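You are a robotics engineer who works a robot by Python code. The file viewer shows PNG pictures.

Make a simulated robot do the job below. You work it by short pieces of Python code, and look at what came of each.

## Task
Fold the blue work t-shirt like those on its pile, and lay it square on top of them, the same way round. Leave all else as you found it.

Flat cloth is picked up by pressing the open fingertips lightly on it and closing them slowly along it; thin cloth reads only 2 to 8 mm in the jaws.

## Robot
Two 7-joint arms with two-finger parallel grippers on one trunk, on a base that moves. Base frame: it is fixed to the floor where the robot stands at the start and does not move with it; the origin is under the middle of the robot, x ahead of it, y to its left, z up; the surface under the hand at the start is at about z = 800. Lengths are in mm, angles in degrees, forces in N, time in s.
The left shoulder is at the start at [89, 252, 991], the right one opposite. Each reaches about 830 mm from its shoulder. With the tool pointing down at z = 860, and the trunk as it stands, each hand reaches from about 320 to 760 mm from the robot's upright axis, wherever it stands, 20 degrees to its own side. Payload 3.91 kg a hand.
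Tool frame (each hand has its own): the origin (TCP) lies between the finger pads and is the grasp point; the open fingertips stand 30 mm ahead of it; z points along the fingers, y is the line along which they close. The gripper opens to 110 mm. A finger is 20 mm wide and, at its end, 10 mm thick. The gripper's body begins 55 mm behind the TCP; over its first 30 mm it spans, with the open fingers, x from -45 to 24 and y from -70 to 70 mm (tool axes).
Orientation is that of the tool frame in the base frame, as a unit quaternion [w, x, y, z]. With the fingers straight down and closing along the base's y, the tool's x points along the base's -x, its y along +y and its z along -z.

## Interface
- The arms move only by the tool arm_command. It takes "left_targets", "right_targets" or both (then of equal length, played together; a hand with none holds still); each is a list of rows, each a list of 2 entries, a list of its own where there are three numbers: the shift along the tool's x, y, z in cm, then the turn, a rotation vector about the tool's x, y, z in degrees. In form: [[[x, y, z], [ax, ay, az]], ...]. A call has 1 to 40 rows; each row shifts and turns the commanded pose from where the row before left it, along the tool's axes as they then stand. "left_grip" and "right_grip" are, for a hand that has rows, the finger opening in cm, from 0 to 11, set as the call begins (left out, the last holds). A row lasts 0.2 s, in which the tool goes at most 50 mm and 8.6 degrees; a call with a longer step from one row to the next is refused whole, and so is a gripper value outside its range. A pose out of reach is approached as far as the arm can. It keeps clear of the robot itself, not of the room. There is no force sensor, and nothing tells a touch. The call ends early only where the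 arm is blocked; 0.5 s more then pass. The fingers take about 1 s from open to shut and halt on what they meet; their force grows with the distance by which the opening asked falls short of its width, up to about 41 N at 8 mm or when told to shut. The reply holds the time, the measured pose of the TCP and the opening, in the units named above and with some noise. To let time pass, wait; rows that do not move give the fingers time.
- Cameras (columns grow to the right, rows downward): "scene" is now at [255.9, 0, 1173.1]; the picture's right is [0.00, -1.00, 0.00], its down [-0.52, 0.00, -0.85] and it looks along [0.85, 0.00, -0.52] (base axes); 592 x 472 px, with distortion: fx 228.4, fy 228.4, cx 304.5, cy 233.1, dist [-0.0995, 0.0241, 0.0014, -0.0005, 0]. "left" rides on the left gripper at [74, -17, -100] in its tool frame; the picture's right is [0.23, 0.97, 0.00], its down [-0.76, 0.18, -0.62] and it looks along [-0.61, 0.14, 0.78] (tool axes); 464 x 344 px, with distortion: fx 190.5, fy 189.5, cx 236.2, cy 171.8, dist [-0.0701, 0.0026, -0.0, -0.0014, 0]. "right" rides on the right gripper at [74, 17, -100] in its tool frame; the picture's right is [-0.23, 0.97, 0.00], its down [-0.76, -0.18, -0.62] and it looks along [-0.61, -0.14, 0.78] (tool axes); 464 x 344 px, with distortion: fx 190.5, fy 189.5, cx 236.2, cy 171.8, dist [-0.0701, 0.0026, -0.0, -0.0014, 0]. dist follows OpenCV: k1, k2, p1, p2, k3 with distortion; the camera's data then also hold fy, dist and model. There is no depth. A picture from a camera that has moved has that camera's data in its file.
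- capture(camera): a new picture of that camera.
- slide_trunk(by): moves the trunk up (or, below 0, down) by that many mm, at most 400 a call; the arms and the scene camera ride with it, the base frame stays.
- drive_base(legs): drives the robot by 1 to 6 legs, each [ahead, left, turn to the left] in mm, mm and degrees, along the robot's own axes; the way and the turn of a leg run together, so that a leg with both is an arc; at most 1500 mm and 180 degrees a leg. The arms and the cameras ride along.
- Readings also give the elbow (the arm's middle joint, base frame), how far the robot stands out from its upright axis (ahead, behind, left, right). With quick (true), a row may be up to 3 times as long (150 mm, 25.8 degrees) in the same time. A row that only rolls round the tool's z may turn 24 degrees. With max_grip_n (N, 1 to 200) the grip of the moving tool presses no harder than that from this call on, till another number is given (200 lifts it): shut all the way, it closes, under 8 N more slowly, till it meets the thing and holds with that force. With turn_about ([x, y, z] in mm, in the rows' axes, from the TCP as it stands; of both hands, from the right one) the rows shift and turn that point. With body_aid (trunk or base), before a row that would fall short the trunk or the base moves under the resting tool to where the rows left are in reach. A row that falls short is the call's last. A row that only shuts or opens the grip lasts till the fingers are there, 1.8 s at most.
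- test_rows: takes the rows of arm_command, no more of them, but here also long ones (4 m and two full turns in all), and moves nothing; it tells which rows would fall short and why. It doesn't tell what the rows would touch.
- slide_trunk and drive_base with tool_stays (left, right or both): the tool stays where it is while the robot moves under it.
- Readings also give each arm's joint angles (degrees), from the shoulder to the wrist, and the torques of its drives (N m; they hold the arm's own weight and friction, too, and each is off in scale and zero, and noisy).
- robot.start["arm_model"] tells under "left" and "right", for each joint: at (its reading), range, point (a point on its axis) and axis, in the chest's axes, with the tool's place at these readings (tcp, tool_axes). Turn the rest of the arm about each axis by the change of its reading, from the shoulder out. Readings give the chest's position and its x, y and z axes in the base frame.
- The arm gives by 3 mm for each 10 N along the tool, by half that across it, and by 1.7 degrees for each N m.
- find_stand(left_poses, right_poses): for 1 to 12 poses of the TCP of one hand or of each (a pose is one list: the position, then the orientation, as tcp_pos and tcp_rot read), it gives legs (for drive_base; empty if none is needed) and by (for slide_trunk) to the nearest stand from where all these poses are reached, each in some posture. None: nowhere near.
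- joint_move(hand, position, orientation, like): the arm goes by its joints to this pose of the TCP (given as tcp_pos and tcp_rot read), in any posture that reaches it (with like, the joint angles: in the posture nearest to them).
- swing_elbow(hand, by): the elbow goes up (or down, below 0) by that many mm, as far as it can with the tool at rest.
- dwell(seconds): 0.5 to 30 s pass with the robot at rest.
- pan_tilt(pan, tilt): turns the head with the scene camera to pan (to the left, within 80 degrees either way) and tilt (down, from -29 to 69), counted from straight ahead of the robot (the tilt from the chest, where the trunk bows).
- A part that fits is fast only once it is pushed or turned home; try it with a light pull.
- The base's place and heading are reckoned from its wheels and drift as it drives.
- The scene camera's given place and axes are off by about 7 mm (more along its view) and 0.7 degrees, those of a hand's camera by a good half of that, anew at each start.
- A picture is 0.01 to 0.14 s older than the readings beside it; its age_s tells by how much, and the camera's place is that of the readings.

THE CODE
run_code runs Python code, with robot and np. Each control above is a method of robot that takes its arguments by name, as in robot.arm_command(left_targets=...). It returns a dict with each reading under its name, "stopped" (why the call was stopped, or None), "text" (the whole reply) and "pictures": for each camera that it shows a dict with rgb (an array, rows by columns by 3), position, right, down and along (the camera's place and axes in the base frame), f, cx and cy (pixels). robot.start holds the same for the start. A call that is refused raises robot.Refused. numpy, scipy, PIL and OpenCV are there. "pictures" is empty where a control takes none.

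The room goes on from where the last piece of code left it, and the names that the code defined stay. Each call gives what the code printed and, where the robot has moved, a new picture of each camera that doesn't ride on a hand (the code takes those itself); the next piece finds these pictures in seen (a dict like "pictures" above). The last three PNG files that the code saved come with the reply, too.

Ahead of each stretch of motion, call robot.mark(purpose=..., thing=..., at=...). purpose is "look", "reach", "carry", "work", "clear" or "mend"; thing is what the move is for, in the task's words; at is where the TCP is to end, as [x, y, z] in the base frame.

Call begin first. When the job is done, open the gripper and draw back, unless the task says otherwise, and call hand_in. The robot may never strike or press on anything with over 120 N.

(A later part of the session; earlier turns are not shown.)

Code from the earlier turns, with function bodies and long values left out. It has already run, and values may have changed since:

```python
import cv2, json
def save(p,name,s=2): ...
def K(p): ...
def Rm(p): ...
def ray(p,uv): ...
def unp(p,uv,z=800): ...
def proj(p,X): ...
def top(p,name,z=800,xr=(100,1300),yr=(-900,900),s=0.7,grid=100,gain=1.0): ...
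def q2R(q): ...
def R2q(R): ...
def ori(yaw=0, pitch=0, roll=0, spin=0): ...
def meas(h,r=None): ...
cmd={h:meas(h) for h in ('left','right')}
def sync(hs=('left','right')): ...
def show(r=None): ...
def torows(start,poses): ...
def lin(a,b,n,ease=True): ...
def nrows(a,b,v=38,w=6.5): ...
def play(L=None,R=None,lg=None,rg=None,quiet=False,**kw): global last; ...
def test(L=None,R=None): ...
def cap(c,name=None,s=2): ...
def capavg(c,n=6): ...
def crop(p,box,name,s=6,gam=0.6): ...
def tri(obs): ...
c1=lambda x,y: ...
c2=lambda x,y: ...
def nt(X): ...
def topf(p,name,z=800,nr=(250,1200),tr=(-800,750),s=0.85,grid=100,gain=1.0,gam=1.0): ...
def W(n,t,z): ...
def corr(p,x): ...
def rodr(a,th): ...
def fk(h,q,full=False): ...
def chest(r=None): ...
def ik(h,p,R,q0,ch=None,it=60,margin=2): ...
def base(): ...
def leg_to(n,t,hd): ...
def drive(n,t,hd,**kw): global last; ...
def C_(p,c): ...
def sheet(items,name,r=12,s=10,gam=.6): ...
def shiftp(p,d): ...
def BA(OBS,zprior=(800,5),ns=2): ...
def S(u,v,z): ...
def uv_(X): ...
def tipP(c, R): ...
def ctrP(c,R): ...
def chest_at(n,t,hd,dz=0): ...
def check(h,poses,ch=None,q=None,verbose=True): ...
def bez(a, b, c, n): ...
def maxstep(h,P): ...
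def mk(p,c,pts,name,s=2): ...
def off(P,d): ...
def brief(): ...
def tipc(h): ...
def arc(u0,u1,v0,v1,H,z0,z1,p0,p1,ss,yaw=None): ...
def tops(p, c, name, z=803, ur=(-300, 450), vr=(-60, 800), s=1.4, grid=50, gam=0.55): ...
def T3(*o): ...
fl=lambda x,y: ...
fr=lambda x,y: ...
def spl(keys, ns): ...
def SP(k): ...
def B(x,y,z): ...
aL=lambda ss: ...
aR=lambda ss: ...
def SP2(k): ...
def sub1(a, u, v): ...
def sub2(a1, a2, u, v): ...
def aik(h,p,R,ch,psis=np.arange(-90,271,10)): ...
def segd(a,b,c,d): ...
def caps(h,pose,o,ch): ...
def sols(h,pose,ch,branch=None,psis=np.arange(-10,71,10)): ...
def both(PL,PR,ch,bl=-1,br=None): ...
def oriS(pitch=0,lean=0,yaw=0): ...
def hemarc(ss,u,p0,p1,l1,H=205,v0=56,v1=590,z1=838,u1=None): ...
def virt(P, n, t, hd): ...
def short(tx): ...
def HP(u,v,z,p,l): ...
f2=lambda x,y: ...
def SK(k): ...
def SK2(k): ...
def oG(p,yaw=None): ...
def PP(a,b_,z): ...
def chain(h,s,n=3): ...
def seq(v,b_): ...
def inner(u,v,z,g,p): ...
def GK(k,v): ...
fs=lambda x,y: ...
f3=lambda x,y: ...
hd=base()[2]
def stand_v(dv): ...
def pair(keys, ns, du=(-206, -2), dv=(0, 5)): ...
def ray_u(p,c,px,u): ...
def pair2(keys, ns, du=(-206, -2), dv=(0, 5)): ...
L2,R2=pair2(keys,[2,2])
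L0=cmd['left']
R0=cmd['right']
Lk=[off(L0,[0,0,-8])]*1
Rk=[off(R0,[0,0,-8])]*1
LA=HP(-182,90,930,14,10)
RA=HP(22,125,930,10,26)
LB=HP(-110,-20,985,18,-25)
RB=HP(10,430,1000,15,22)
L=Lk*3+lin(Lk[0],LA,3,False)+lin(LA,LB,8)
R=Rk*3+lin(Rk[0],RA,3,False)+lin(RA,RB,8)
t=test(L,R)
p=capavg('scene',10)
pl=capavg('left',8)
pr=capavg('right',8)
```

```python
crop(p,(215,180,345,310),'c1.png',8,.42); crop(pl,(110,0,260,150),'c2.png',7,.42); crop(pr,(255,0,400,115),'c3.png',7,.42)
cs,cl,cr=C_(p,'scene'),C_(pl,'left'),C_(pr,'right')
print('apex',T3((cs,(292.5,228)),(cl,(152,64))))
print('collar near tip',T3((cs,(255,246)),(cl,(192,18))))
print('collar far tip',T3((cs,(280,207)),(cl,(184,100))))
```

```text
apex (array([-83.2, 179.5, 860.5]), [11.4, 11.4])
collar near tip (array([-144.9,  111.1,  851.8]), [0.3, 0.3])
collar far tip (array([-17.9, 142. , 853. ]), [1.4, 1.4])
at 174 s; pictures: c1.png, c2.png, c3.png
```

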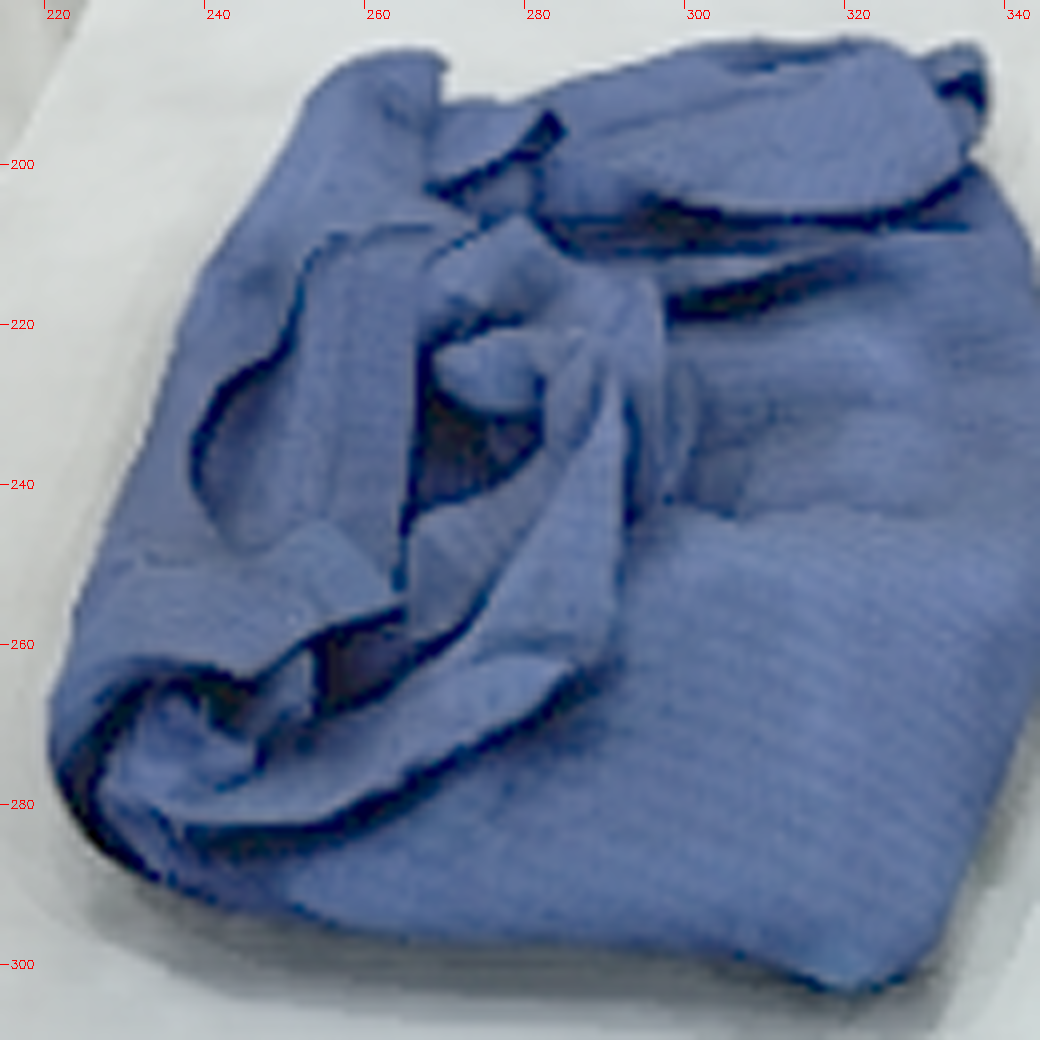

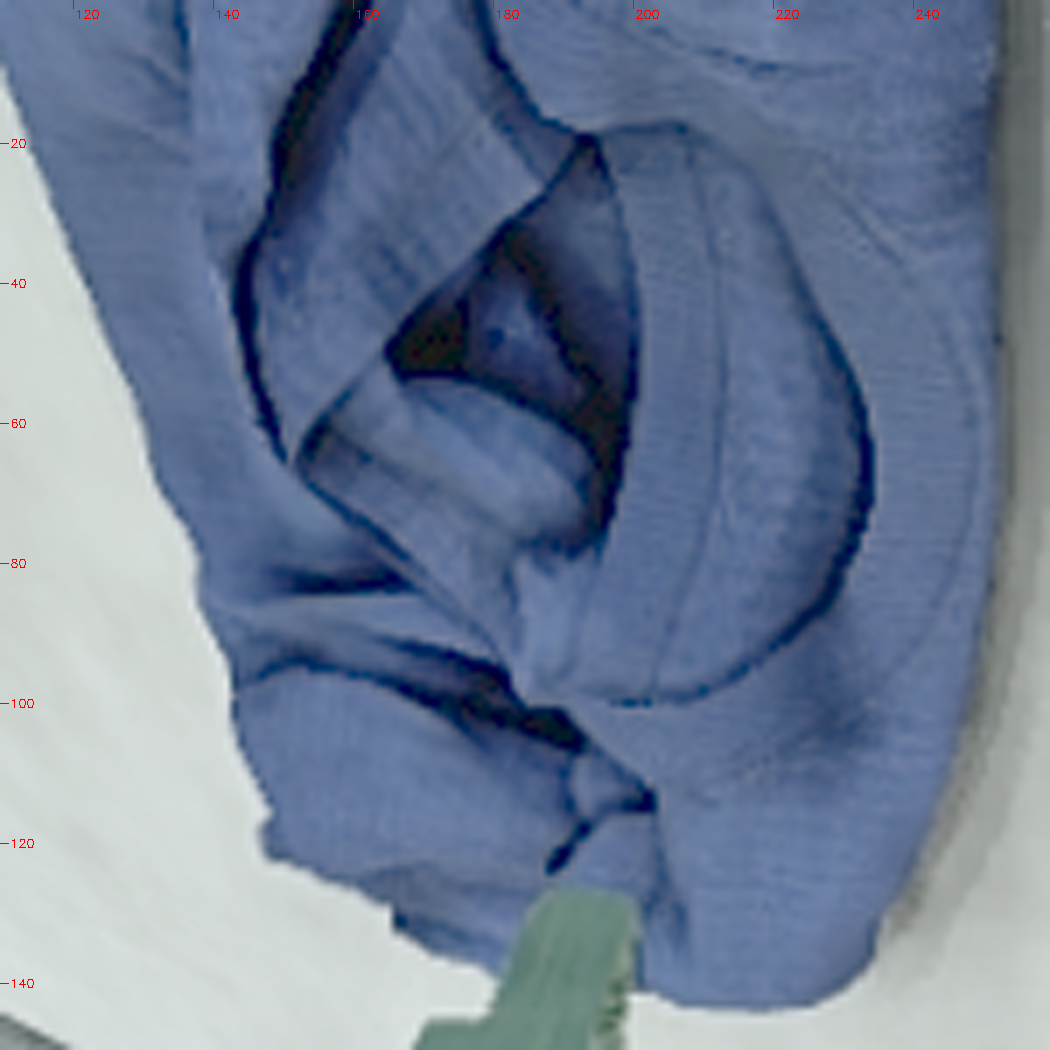

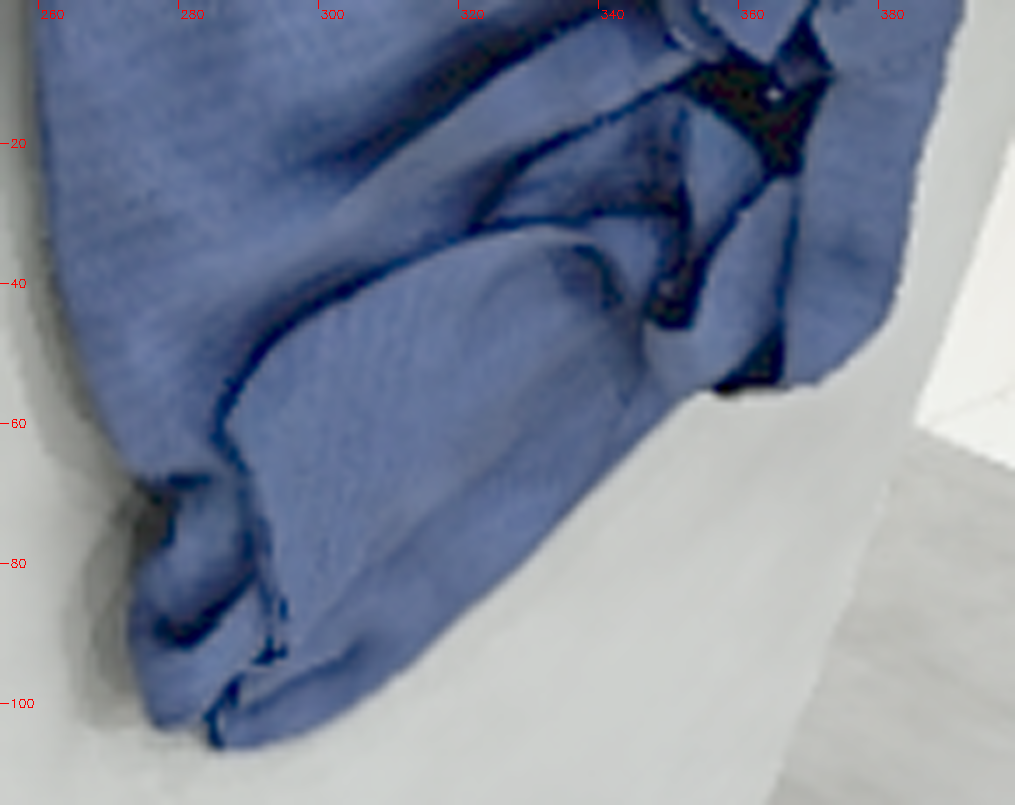

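```python
def proj_(q,X):
    X=np.array(X,float).reshape(-1,3); d=X-q['position']; Rm=np.array([q['right'],q['down'],q['along']])
    c=d@Rm.T; dist=np.array(q.get('dist',[0]*5),float)
    K=np.array([[q['f'],0,q['cx']],[0,q.get('fy',q['f']),q['cy']],[0,0,1.]])
    return cv2.projectPoints(c.reshape(-1,1,3),np.zeros(3),np.zeros(3),K,dist)[0].reshape(-1,2)
print(cs.keys())
def epi(qa,px,qb,zs=range(820,901,10)):
    for z in zs:
        X=unp(qa,[px],z); print(z,uv_(X)[0][:2],proj_(qb,X)[0].round(1))
epi(cl,(152,64),cs)
print(); epi(cl,(145,37),cs,range(830,881,10))
print(); epi(cs,(290,262),cl,range(830,881,10))
print(); epi(cs,(292,226),cl,range(830,891,10))
```

```text
dict_keys(['position', 'right', 'down', 'along', 'f', 'cx', 'cy', 'fy', 'dist', 'model', 'age_s', 'rgb', 'cam'])
820 [-42.1 238.8] [322.  225.8]
830 [-49.  227.2] [317.  224.1]
840 [-55.9 215.5] [311.8 222.5]
850 [-62.8 203.9] [306.4 220.7]
860 [-69.7 192.3] [300.7 218.9]
870 [-76.6 180.7] [294.7 216.9]
880 [-83.5 169.1] [288.5 214.9]
890 [-90.4 157.5] [281.9 212.8]
900 [-97.3 145.9] [275.  210.6]

830 [-94.4 227.5] [317.  238.1]
840 [-99.5 215.9] [311.4 236. ]
850 [-104.5  204.3] [305.6 233.9]
860 [-109.6  192.6] [299.6 231.6]
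870 [-114.7  181. ] [293.2 229.2]
880 [-119.7  169.4] [286.6 226.8]

830 [-162.2  177.8] [159.6  -9.6]
840 [-170.8  179.1] [152.1 -16.3]
850 [-179.3  180.4] [144.1 -23.5]
860 [-187.9  181.6] [135.4 -31.2]
870 [-196.4  182.9] [125.9 -39.3]
880 [-205.   184.2] [115.8 -47.8]

830 [-58.3 172. ] [175.2  66.7]
840 [-70.1 173.5] [169.4  61.9]
850 [-81.8 174.9] [163.   56.6]
860 [-93.5 176.3] [156.1  50.9]
870 [-105.2  177.8] [148.5  44.6]
880 [-117.   179.2] [140.1  37.8]
890 [-128.7  180.7] [130.9  30.3]
at 174 s; pictures: none, as the robot has not moved
```

```python
sync(('right',)); cmd['right']=RB
G1=HP(-88,178,846,8,14); A1=HP(-88,190,900,8,14)
R=bez(RB,A1,S(-70,230,1030),8)
Rp=[HP(*k) for k in spl([(-88,178,846,8,14),(-88,215,915,8,18),(-85,380,960,10,25),(-82,560,910,12,30),(-80,690,840,14,30)],[3,5,5,5])]
print(test(None,R+lin(A1,G1,3)+Rp)[:600])
robot.mark(purpose='reach',thing='hem of the blue work t-shirt',at=list(map(float,G1[0])))
play(None,R,None,4.6)
p=capavg('scene',4); pl=capavg('left',4); pr=capavg('right',4)
crop(p,(215,180,345,310),'c1.png',6,.42); crop(pl,(60,0,300,150),'c2.png',4,.42); crop(pr,(100,0,400,230),'c3.png',3.5,.42)
```

```text
right hand would fall short: row 29 (row 29: joint 7 at its end (1 is at the shoulder); short by 17.0 mm and 1.0 degrees; another posture of the arm reaches the last pose; with body_aid the robot looks for a place from which the rows are in reach)
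Traceback (most recent call last):
  File "code102", line 7, in <module>
    play(None,R,None,4.6)
    ~~~~^^^^^^^^^^^^^^^^^
  File "code3", line 44, in play
    r=robot.arm_command(**a,**kw); last=r
Refused: row 3 steps farther than a row can; nothing moved
at 174 s; pictures: scene
```

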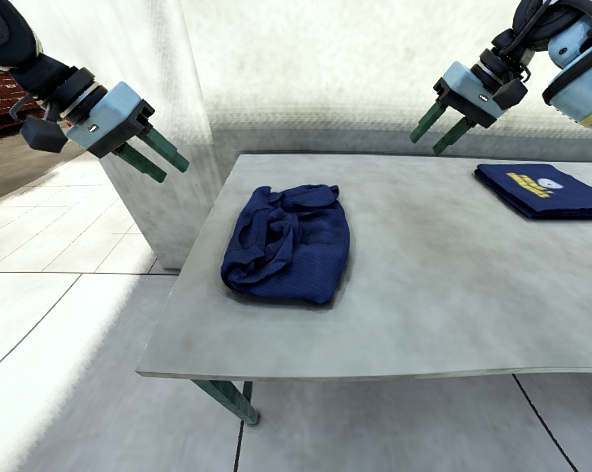

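```python
def steps(h,P):
    Q=[cmd[h]]+list(P)
    return max(np.linalg.norm(np.array(b[0])-np.array(a[0])) for a,b in zip(Q,Q[1:])),max(np.degrees((a[1].inv()*b[1]).magnitude()) for a,b in zip(Q,Q[1:]))
R=bez(RB,A1,S(-70,230,1030),10); print(steps('right',R))
play(None,R,None,4.6)
p=capavg('scene',4); pl=capavg('left',4); pr=capavg('right',4)
crop(p,(215,180,345,310),'c1.png',6,.42); crop(pl,(60,0,300,150),'c2.png',4,.42); crop(pr,(100,0,400,230),'c3.png',3.5,.42)
```

```text
(np.float64(40.98023260329826), np.float64(1.4371141494482393))
t 176.8 stopped None base [137.4, 408.2, -16.3] chest [210.3, 388.3, 1001.8] out [627.0, 321.0, 570.0, 371.0] trunk [-253.0, 261.0]
  left [ 760.8  476.1 1008.3] err [-1.1  1.9 -2.6] rot err 0.5 grip 50.2 q [142.0, 52.6, -80.5, 94.2, 109.3, -81.6, 37.9] elb [572.3, 801.7, 1056.2] tq [14.94, -2.67, 6.23, -2.04, 0.13, 0.33, 0.01]
  right [710.  252.6 924.7] err [-0.5  4.  -4.1] rot err 0.4 grip 45.7 q [132.7, 13.3, -79.0, 79.0, -88.4, 87.5, -110.8] elb [459.8, 8.0, 1031.1] tq [20.79, 0.87, 8.71, -0.09, 0.14, -0.39, 0.13]
at 177 s; pictures: scene, c1.png, c2.png, c3.png
```

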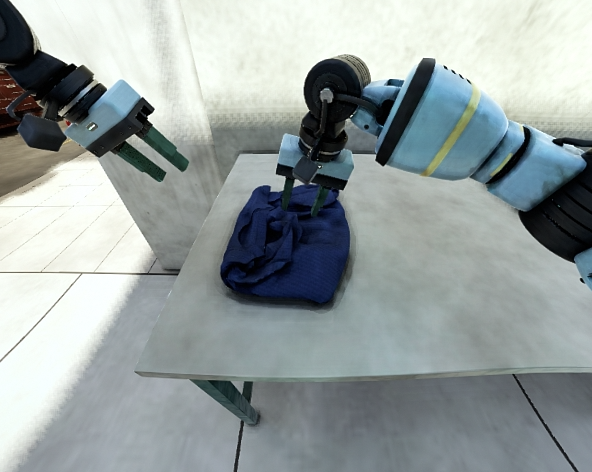

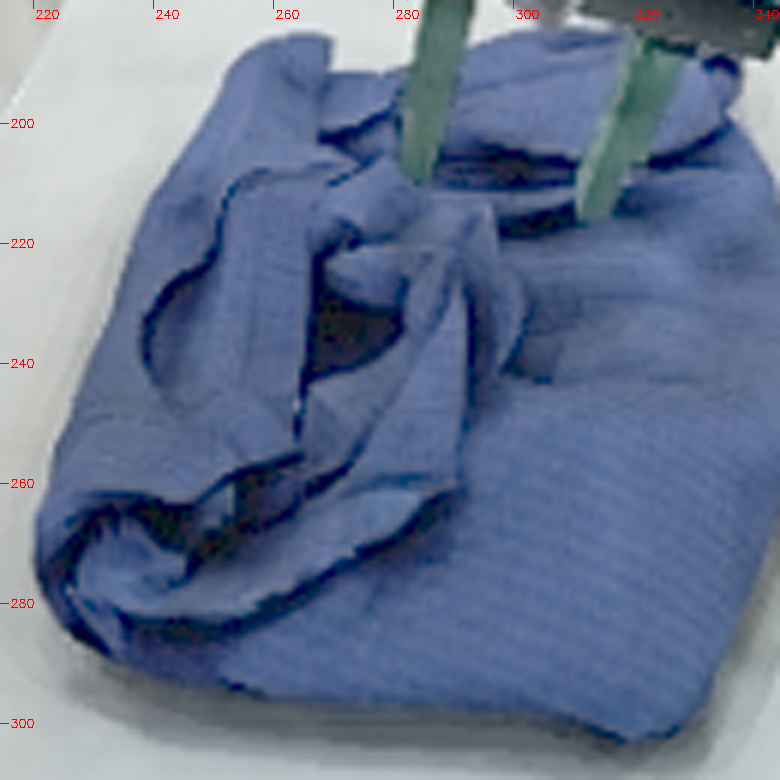

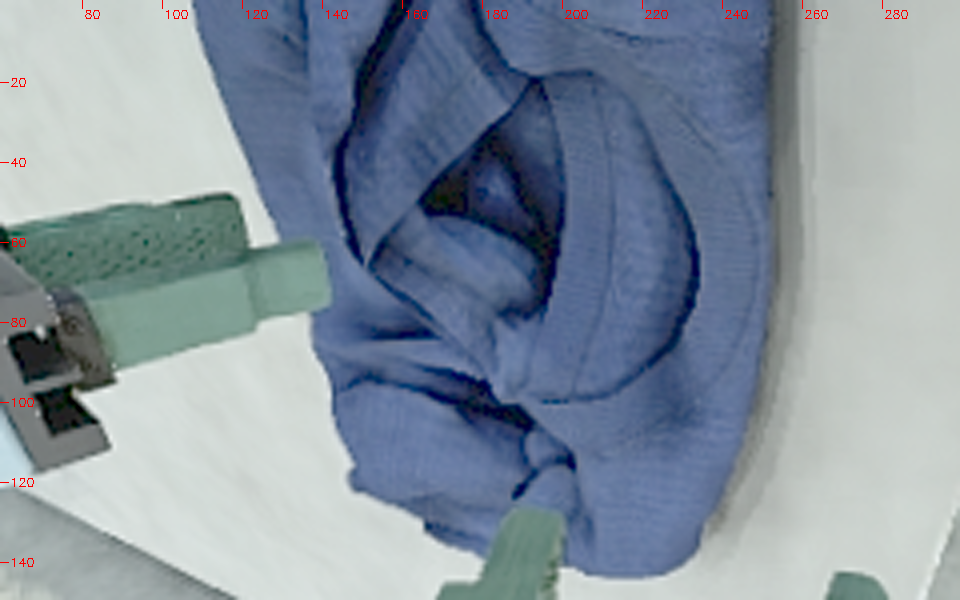

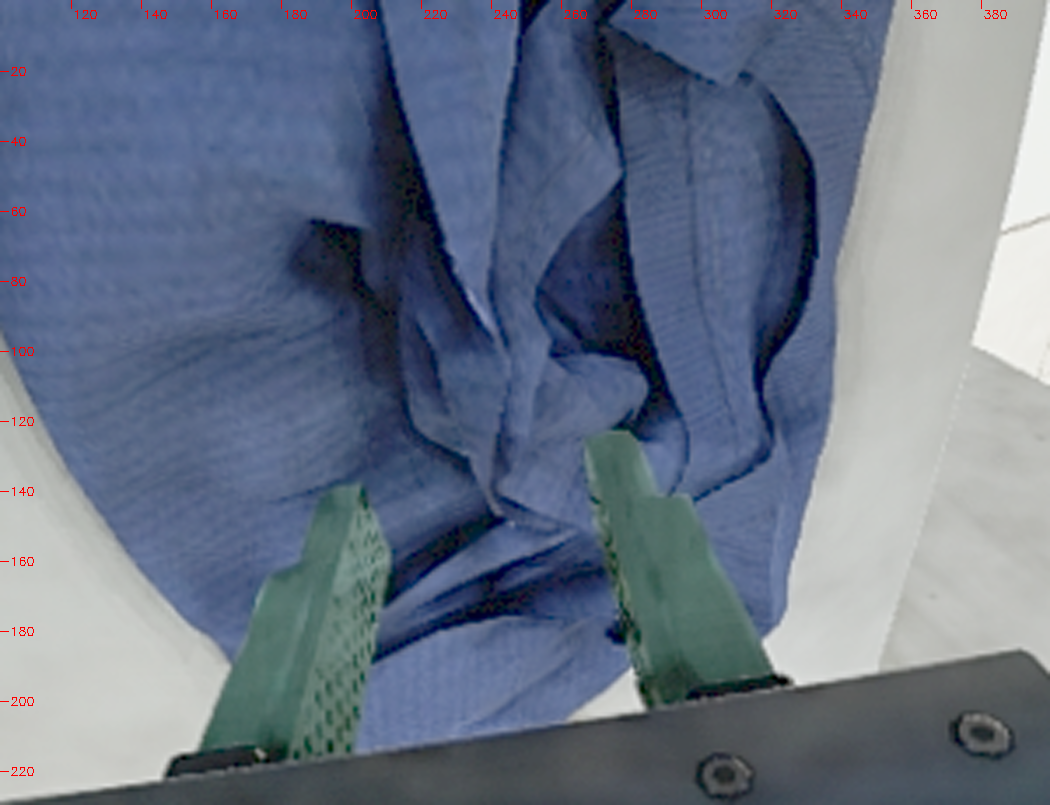

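```python
cs,cl,cr=C_(p,'scene'),C_(pl,'left'),C_(pr,'right')
print(T3((cr,(241,143)),(cl,(152,65))), T3((cr,(243,100)),(cl,(145,37))),T3((cr,(241,143)),(cs,(296,213))),T3((cr,(243,100)),(cs,(291,226))))
print(T3((cr,(254,83)),(cl,(165,50))),T3((cr,(277,50)),(cl,(187,28))), tipc('right'))
```

```text
(array([-72. , 182.1, 870.8]), [4.4, 4.4]) (array([-114.8,  174.1,  876.6]), [4.4, 4.4]) (array([-66.8, 182.3, 871.1]), [0.4, 0.4]) (array([-107.8,  174.4,  871.3]), [2.0, 2.0])
(array([-106.4,  156.4,  858.5]), [5.9, 5.9]) (array([-128.7,  127.9,  841.3]), [0.5, 0.5]) [-89.9 186.3 895.9]
at 177 s; pictures: none, as the robot has not moved
```

```python
G1=HP(-84,176,846,8,14)
play(None,lin(A1,G1,3),quiet=True)
play(None,[G1],None,0,quiet=True); brief()
robot.mark(purpose='mend',thing='hem of the blue work t-shirt',at=list(map(float,S(-80,660,870))))
Rp=[HP(*k) for k in spl([(-84,176,846,8,14),(-84,215,910,8,18),(-82,380,955,10,22),(-80,540,915,12,24),(-78,660,850,14,22)],[3,5,5,4])]
print(steps('right',Rp),test(None,Rp)[:300])
play(None,Rp[:9])
p=capavg('scene',4); pl=capavg('left',4); pr=capavg('right',4)
crop(p,(200,130,450,330),'c1.png',4,.42); crop(pl,(0,0,300,200),'c2.png',3.5,.42); crop(pr,(100,0,464,230),'c3.png',3,.42)
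```

```text
t 178.6 | left z 1008.3 err [-1.1  2.  -2.6] grip 50.2 tq [15.21, -3.25, 6.24, -1.73, 0.14, 0.36] | right z 872.7 err [-0.7  3.9 -2.1] grip 4.0 tq [21.65, 0.16, 8.12, 0.13, 0.01, -0.41]
(np.float64(38.707327102174126), np.float64(1.491568163908587)) every row is in reach
t 180.9 stopped None base [137.4, 408.2, -16.3] chest [210.7, 388.4, 1007.1] out [613.0, 321.0, 571.0, 553.0] trunk [-253.0, 261.0]
  left [ 760.8  476.3 1008.3] err [-1.1  2.1 -2.6] rot err 0.5 grip 50.2 q [141.5, 52.7, -80.7, 94.4, 109.2, -81.2, 37.8] elb [572.3, 803.4, 1057.0] tq [15.48, -3.43, 5.98, -1.84, 0.09, 0.3, 0.04]
  right [637.7  37.6 977.8] err [-2.7  4.7 -2. ] rot err 0.3 grip 4.0 q [129.5, 46.8, -67.7, 93.5, -79.7, 90.8, -129.0] elb [333.1, -141.5, 1018.4] tq [19.33, -0.54, 8.27, 0.14, 0.12, -0.57, 0.23]
at 182 s; pictures: scene, c1.png, c2.png, c3.png
```

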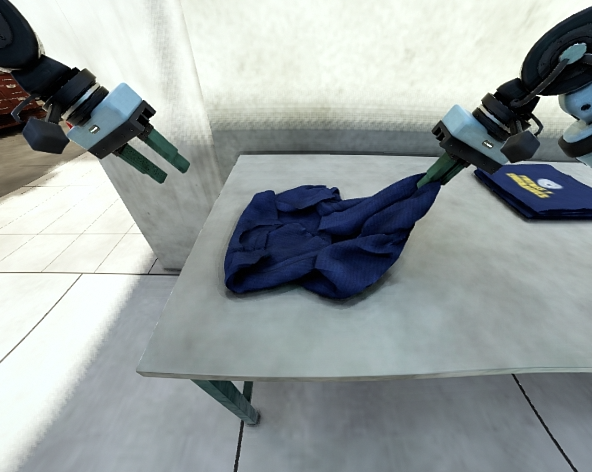

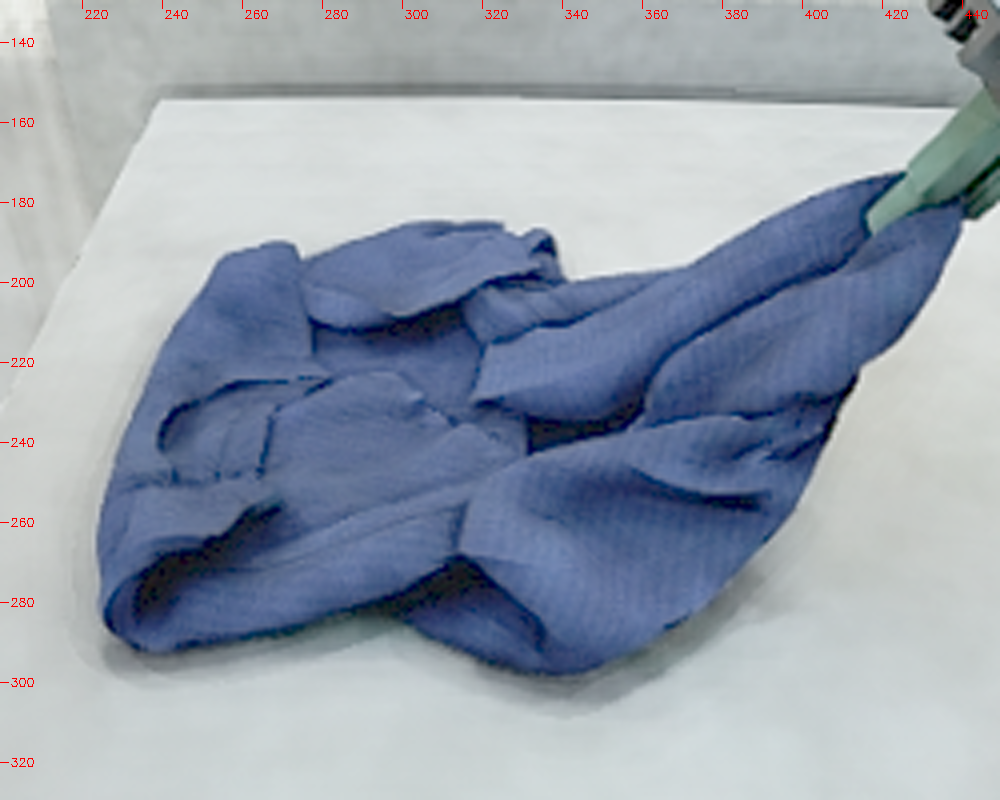

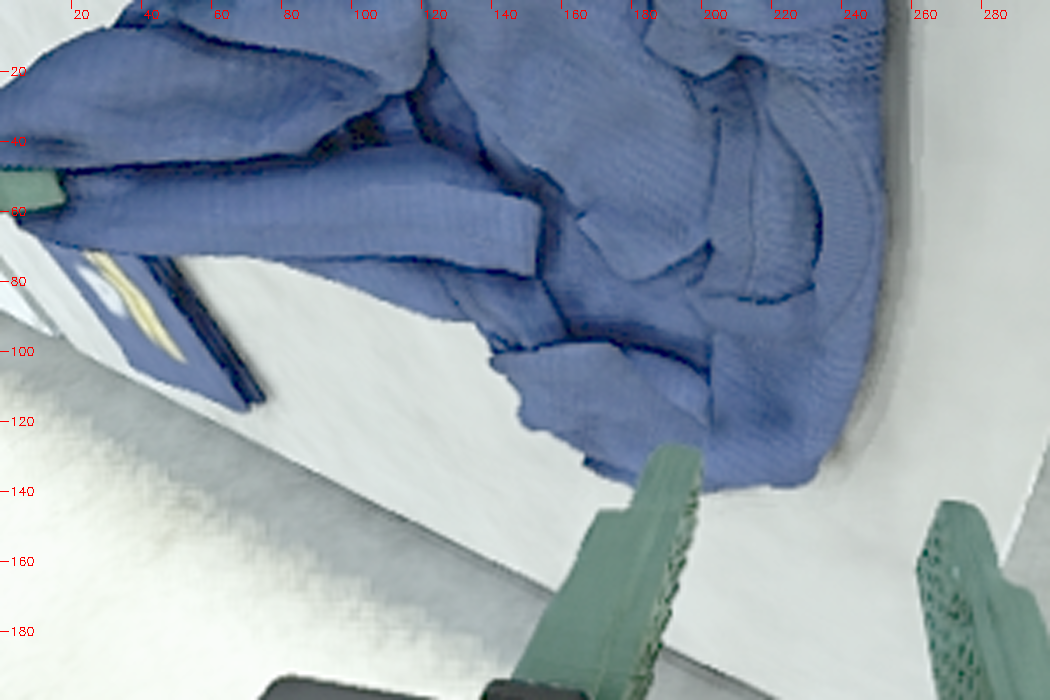

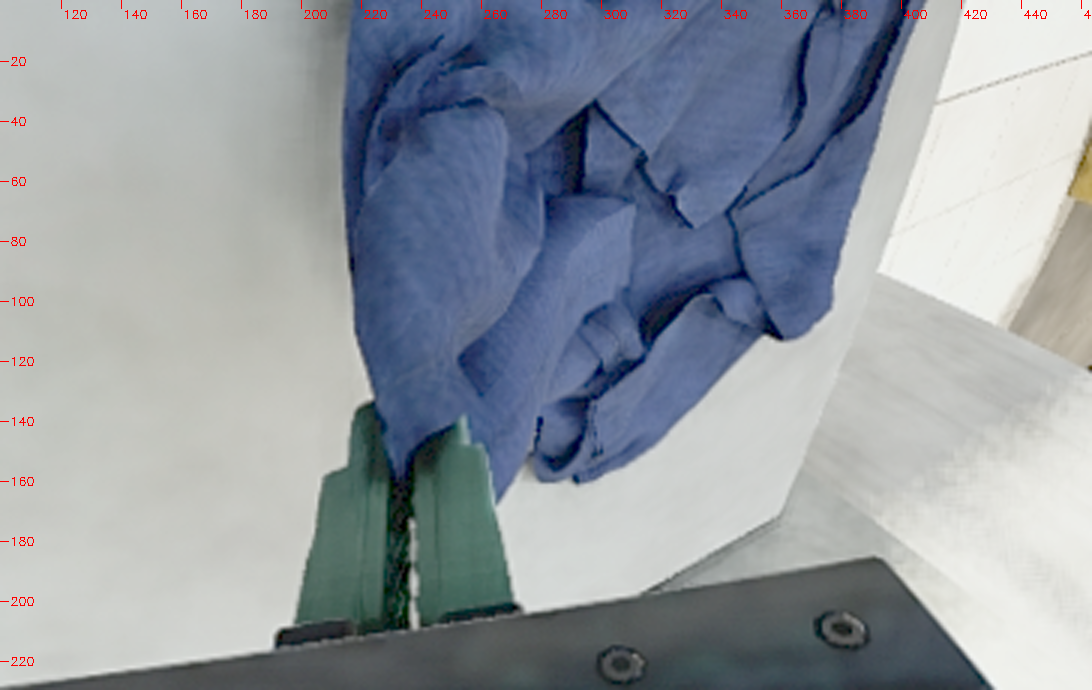

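```python
st=(60,272,hd)
print(uv_(W(st[0],st[1],0)), tipc('right'))
robot.mark(purpose='mend',thing='hem of the blue work t-shirt',at=list(map(float,S(-70,700,870))))
drive(*st); print(tipc('left'),tipc('right')); sync()
p=capavg('scene',4); pl=capavg('left',4); pr=capavg('right',4)
crop(p,(120,130,470,330),'c1.png',3,.42); crop(pl,(0,0,464,230),'c2.png',2.4,.42); crop(pr,(100,0,464,230),'c3.png',3,.42)
```

```text
[[-632.1  393.     0. ]] [-85.6 409.  950.6]
leg [44.8, -159.0, 0.2] took 3.0 base nt [[ 65.3 266.1   0. ]] -16.0
t 183.9 stopped None base [139.4, 235.9, -16.0] chest [208.2, 216.7, 1006.2] out [613.0, 321.0, 571.0, 552.0] trunk [-253.0, 261.0]
  left [ 758.7  306.1 1009.1] err [-4.8  0.9 -1.8] rot err 0.5 grip 50.2 q [141.5, 52.7, -80.7, 94.3, 109.2, -81.2, 37.8] elb [567.8, 632.3, 1057.8] tq [14.67, -2.58, 6.06, -1.66, 0.18, 0.43, 0.0]
  right [ 637.8 -131.2  979.2] err [-6.6  5.6 -0.6] rot err 0.3 grip 4.0 q [129.5, 46.8, -67.6, 93.4, -79.5, 90.7, -129.0] elb [331.2, -313.1, 1020.8] tq [19.03, -0.1, 8.14, 0.3, 0.07, -0.61, 0.26]
[-57.1 139.5 983.2] [-29.7 568.1 952. ]
at 184 s; pictures: scene, c1.png, c2.png, c3.png
```

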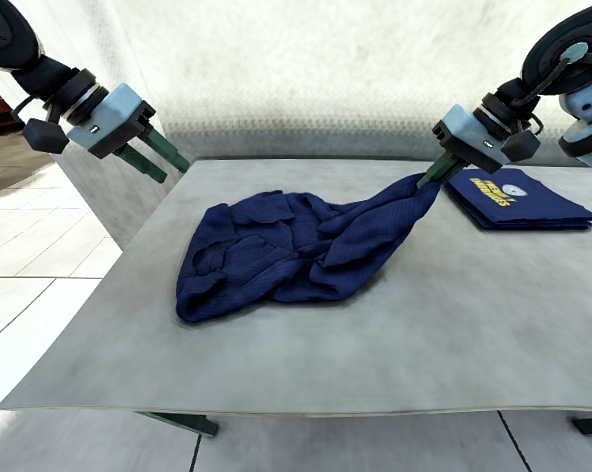

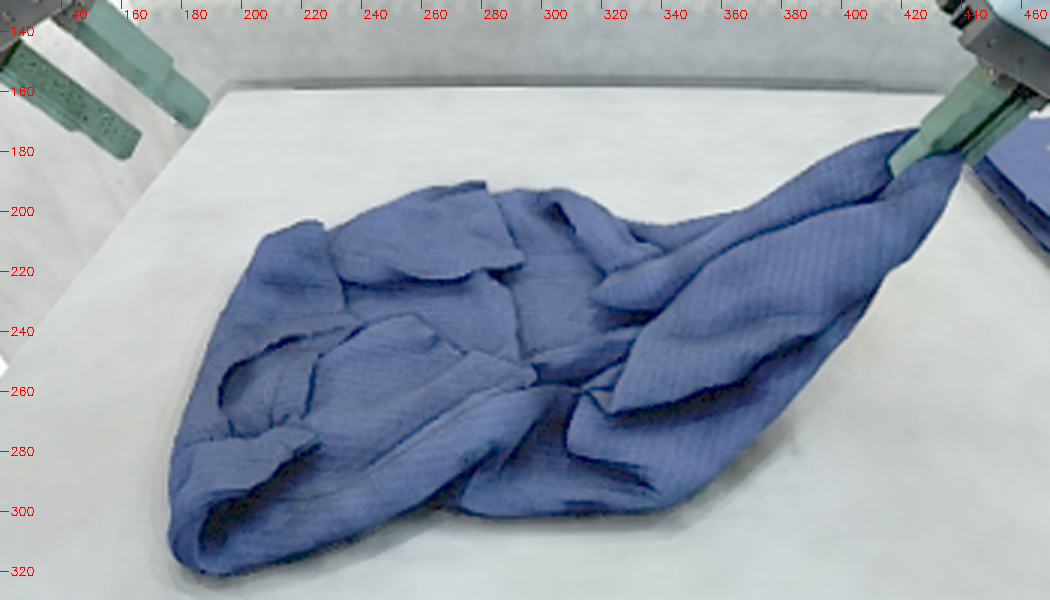

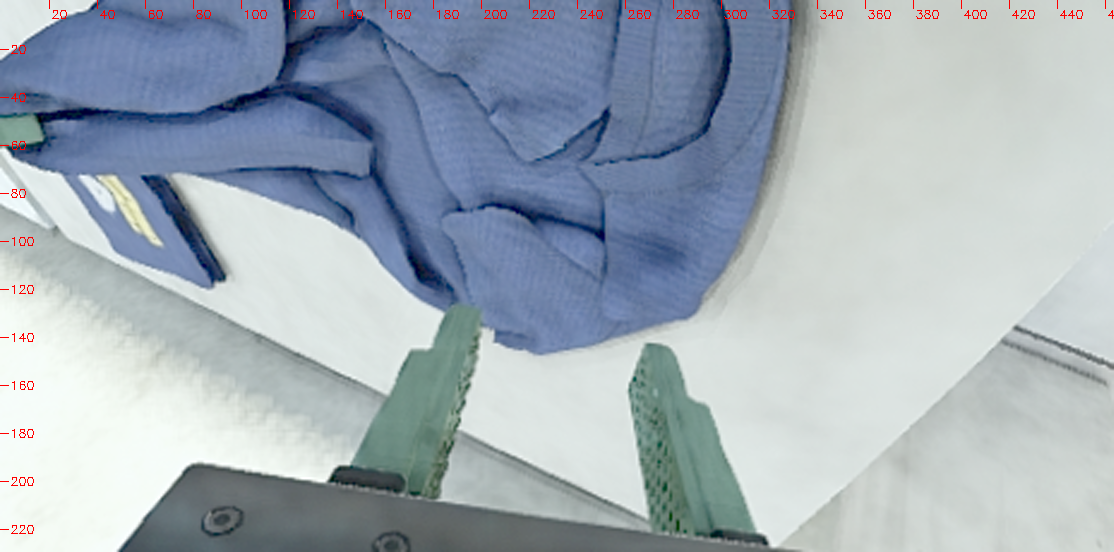

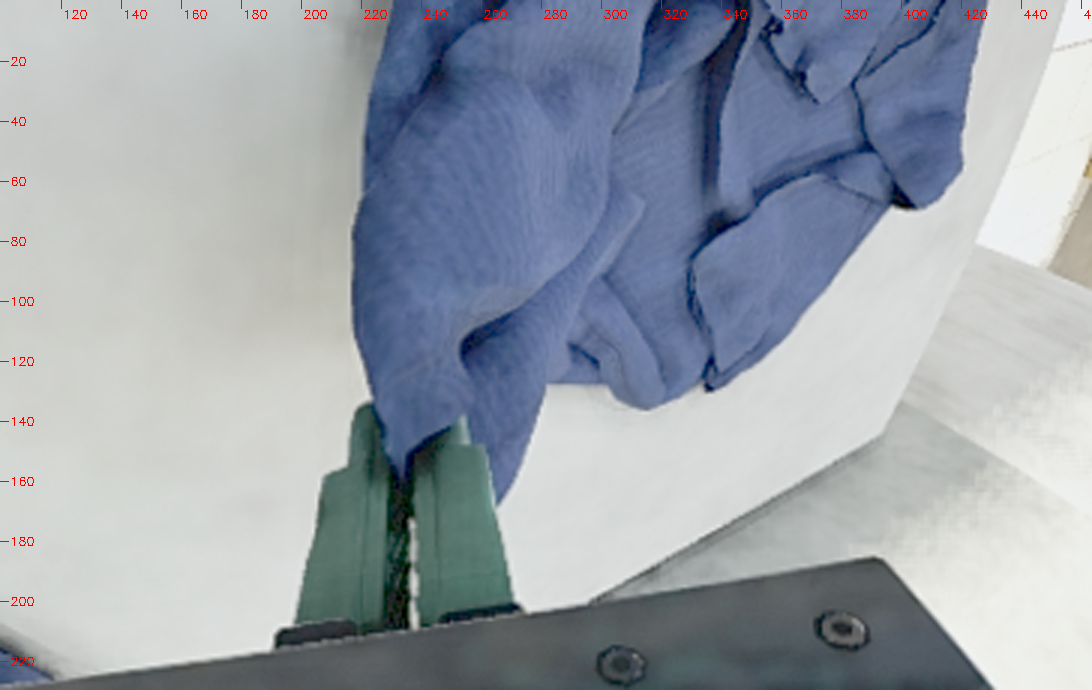

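```python
cs,cl,cr=C_(p,'scene'),C_(pl,'left'),C_(pr,'right')
_=tops(p,'scene','t1.png',820,(-300,250),(0,750),1.5,gam=.45)
_=tops(pl,'left','t2.png',820,(-300,250),(0,750),1.5,gam=.45)
print(T3((cs,(238,238)),(cl,(241,68)),(cr,(384,26))))
print(T3((cs,(227,200)),(cl,(251,133))))
```

```text
(array([-27.8, 216.8, 810.2]), [3.6, 2.0, 2.7])
(array([ 51.4, 171.8, 855. ]), [2.9, 2.9])
at 184 s; pictures: t1.png, t2.png
```

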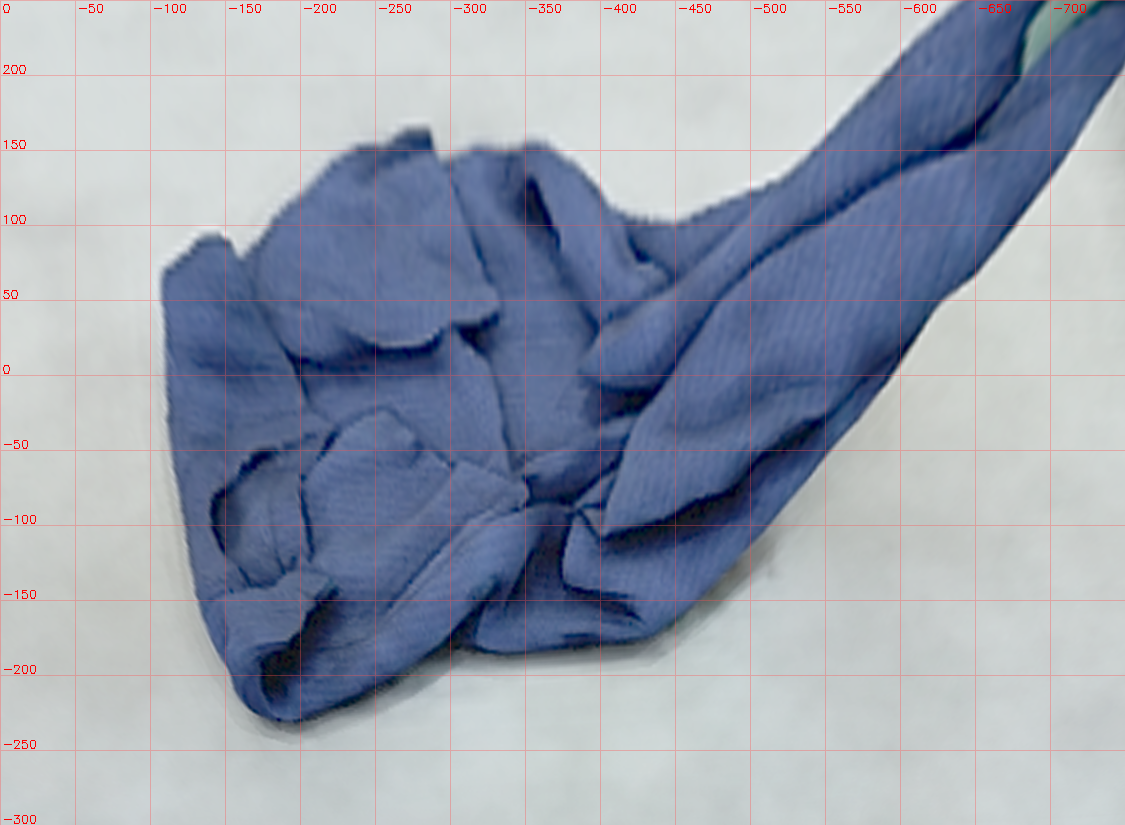

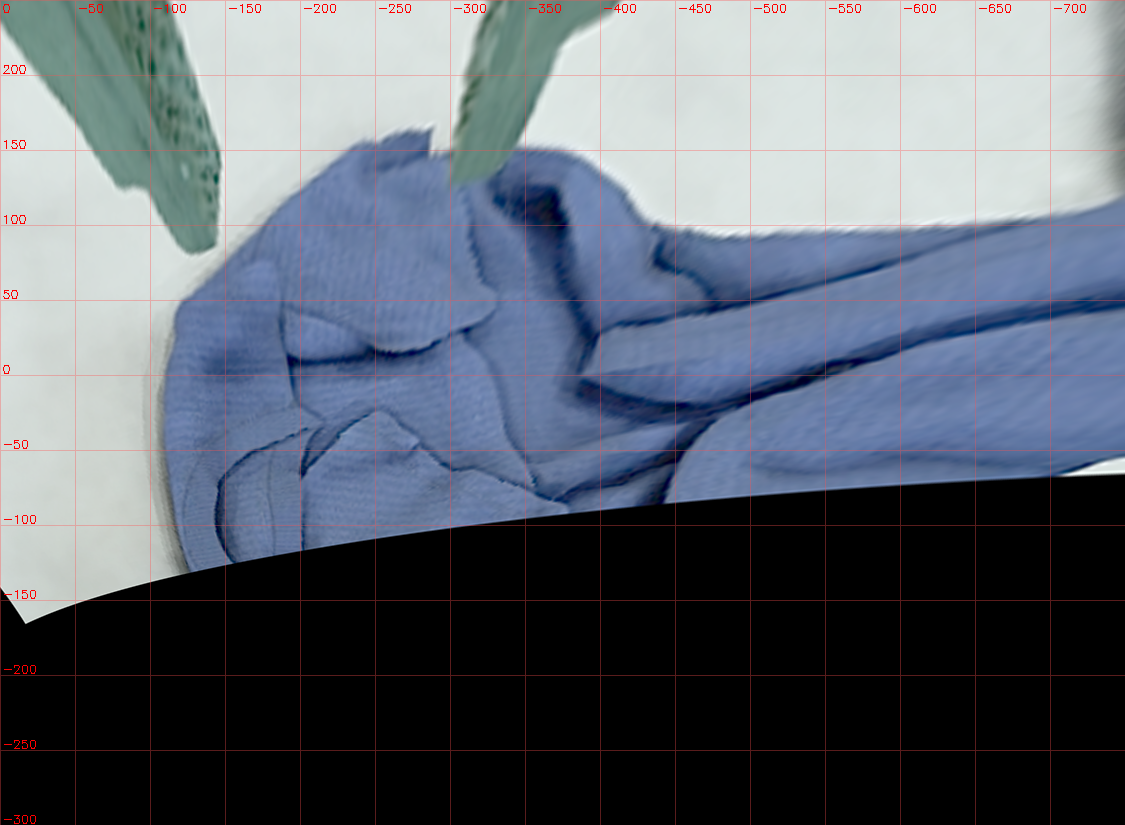

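```python
Rp=[HP(*k) for k in spl([(-30,568,952,10,22),(-55,640,905,11,23),(-72,690,850,12,24)],[4,4])]
A2=HP(-135,225,905,8,22)
L=bez(cmd['left'],A2,S(-100,190,1010),8)
print(steps('left',L),steps('right',Rp),test(L,Rp)[:300])
robot.mark(purpose='reach',thing='collar of the blue work t-shirt',at=list(map(float,A2[0])))
play(L,Rp,4.5,None)
p=capavg('scene',4); pl=capavg('left',4); pr=capavg('right',4)
crop(p,(120,130,500,350),'c1.png',3,.42); crop(pl,(0,0,464,230),'c2.png',2.4,.42); crop(pr,(100,0,464,230),'c3.png',3,.42)
```

```text
(np.float64(25.204471277376012), np.float64(8.026132116548434)) (np.float64(23.82917573077132), np.float64(0.4289162931373519)) every row is in reach
t 186.2 stopped None base [139.5, 235.5, -16.0] chest [207.3, 215.6, 1005.3] out [560.0, 321.0, 421.0, 629.0] trunk [-253.0, 261.0]
  left [652.2 227.9 930.9] err [-1.2  0.6 -1.6] rot err 0.3 grip 45.1 q [149.6, 23.8, -98.4, 104.9, 97.9, -105.3, 75.7] elb [602.9, 476.4, 1117.6] tq [15.41, 0.36, 5.69, -2.79, -0.16, -0.37, 0.02]
  right [ 554.2 -233.5  878.1] err [-2.3 -0.9  1.3] rot err 0.2 grip 4.0 q [114.4, 70.8, -66.5, 106.1, -78.3, 79.0, -144.3] elb [202.0, -363.9, 977.8] tq [14.73, 2.95, 8.35, 0.05, 0.2, -0.39, 0.27]
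at 187 s; pictures: scene, c1.png, c2.png, c3.png
```

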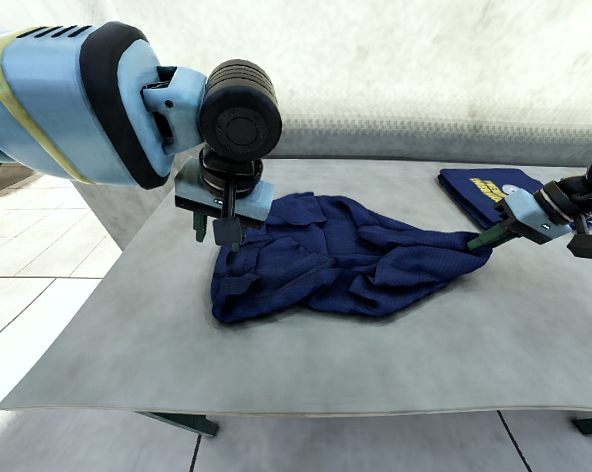

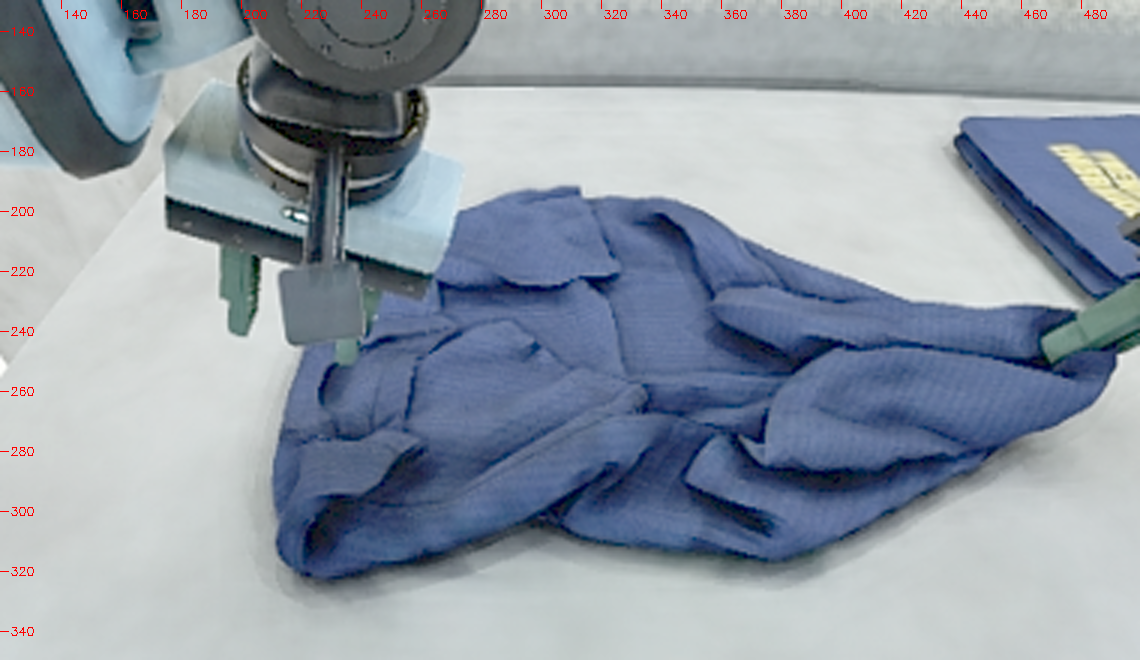

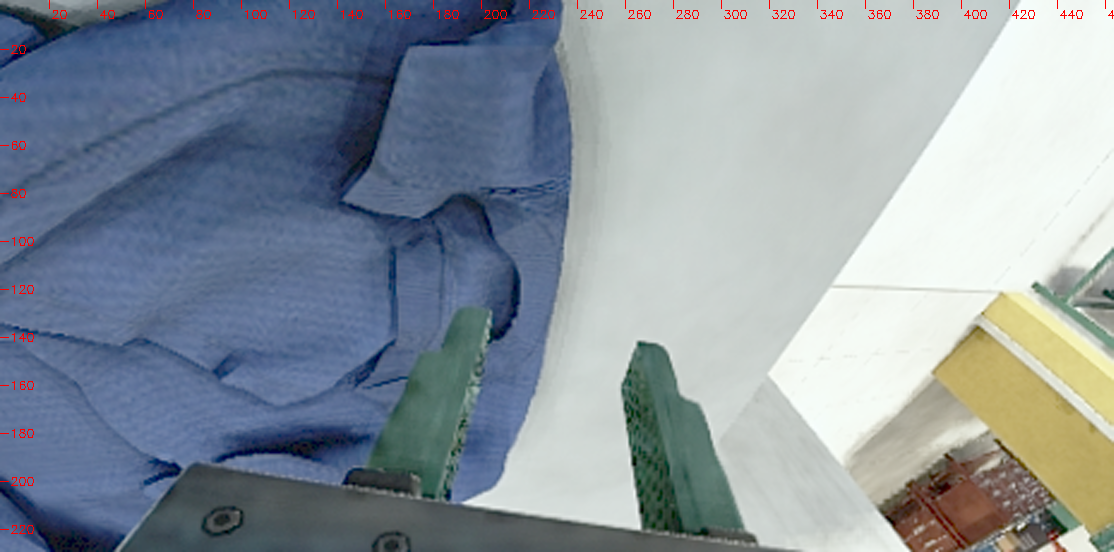

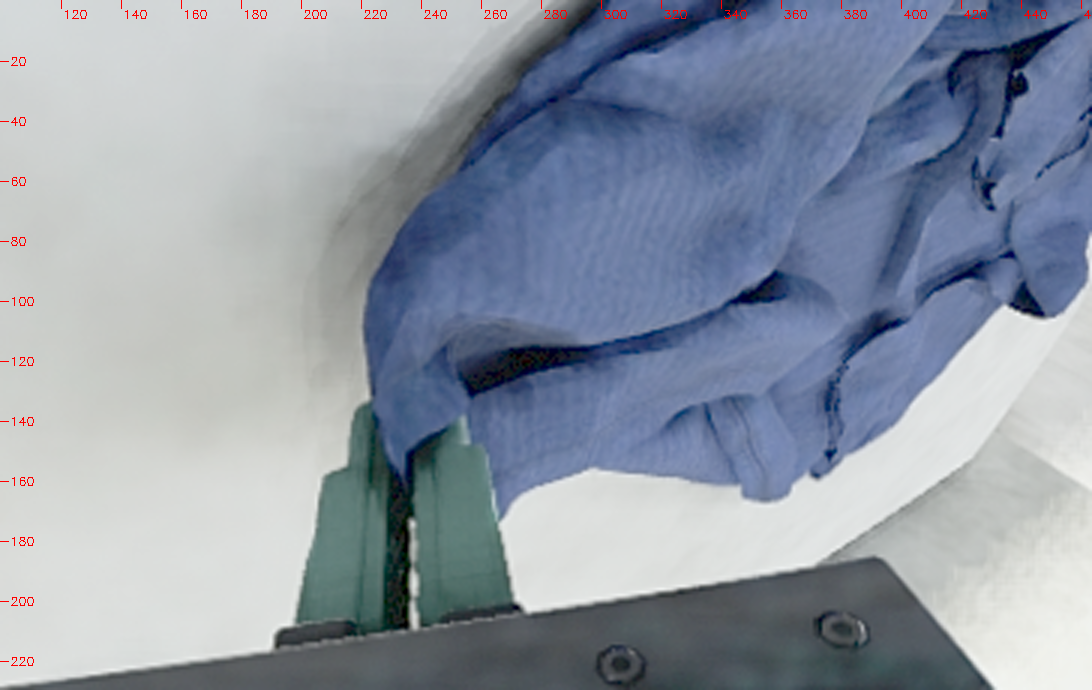

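```python
cs,cl,cr=C_(p,'scene'),C_(pl,'left'),C_(pr,'right')
crop(p,(200,230,290,330),'c1.png',9,.42)
print('tip',T3((cs,(260,277)),(cl,(142.5,84))))
print('sh',T3((cs,(238,294)),(cl,(168,19))))
print('notch',T3((cs,(249,273)),(cl,(175,89))))
print('front neck',T3((cs,(226,262)),(cl,(216,118))))
print(tipc('left'))
```

```text
tip (array([-145.6,  290.2,  832.4]), [0.5, 0.5])
sh (array([-202.7,  273.7,  865.3]), [1.6, 1.6])
notch (array([-141.4,  266.1,  833.1]), [3.3, 3.3])
front neck (array([-109.6,  215. ,  824.9]), [0.1, 0.1])
[-136.2  224.8  903.4]
at 187 s; pictures: c1.png
```

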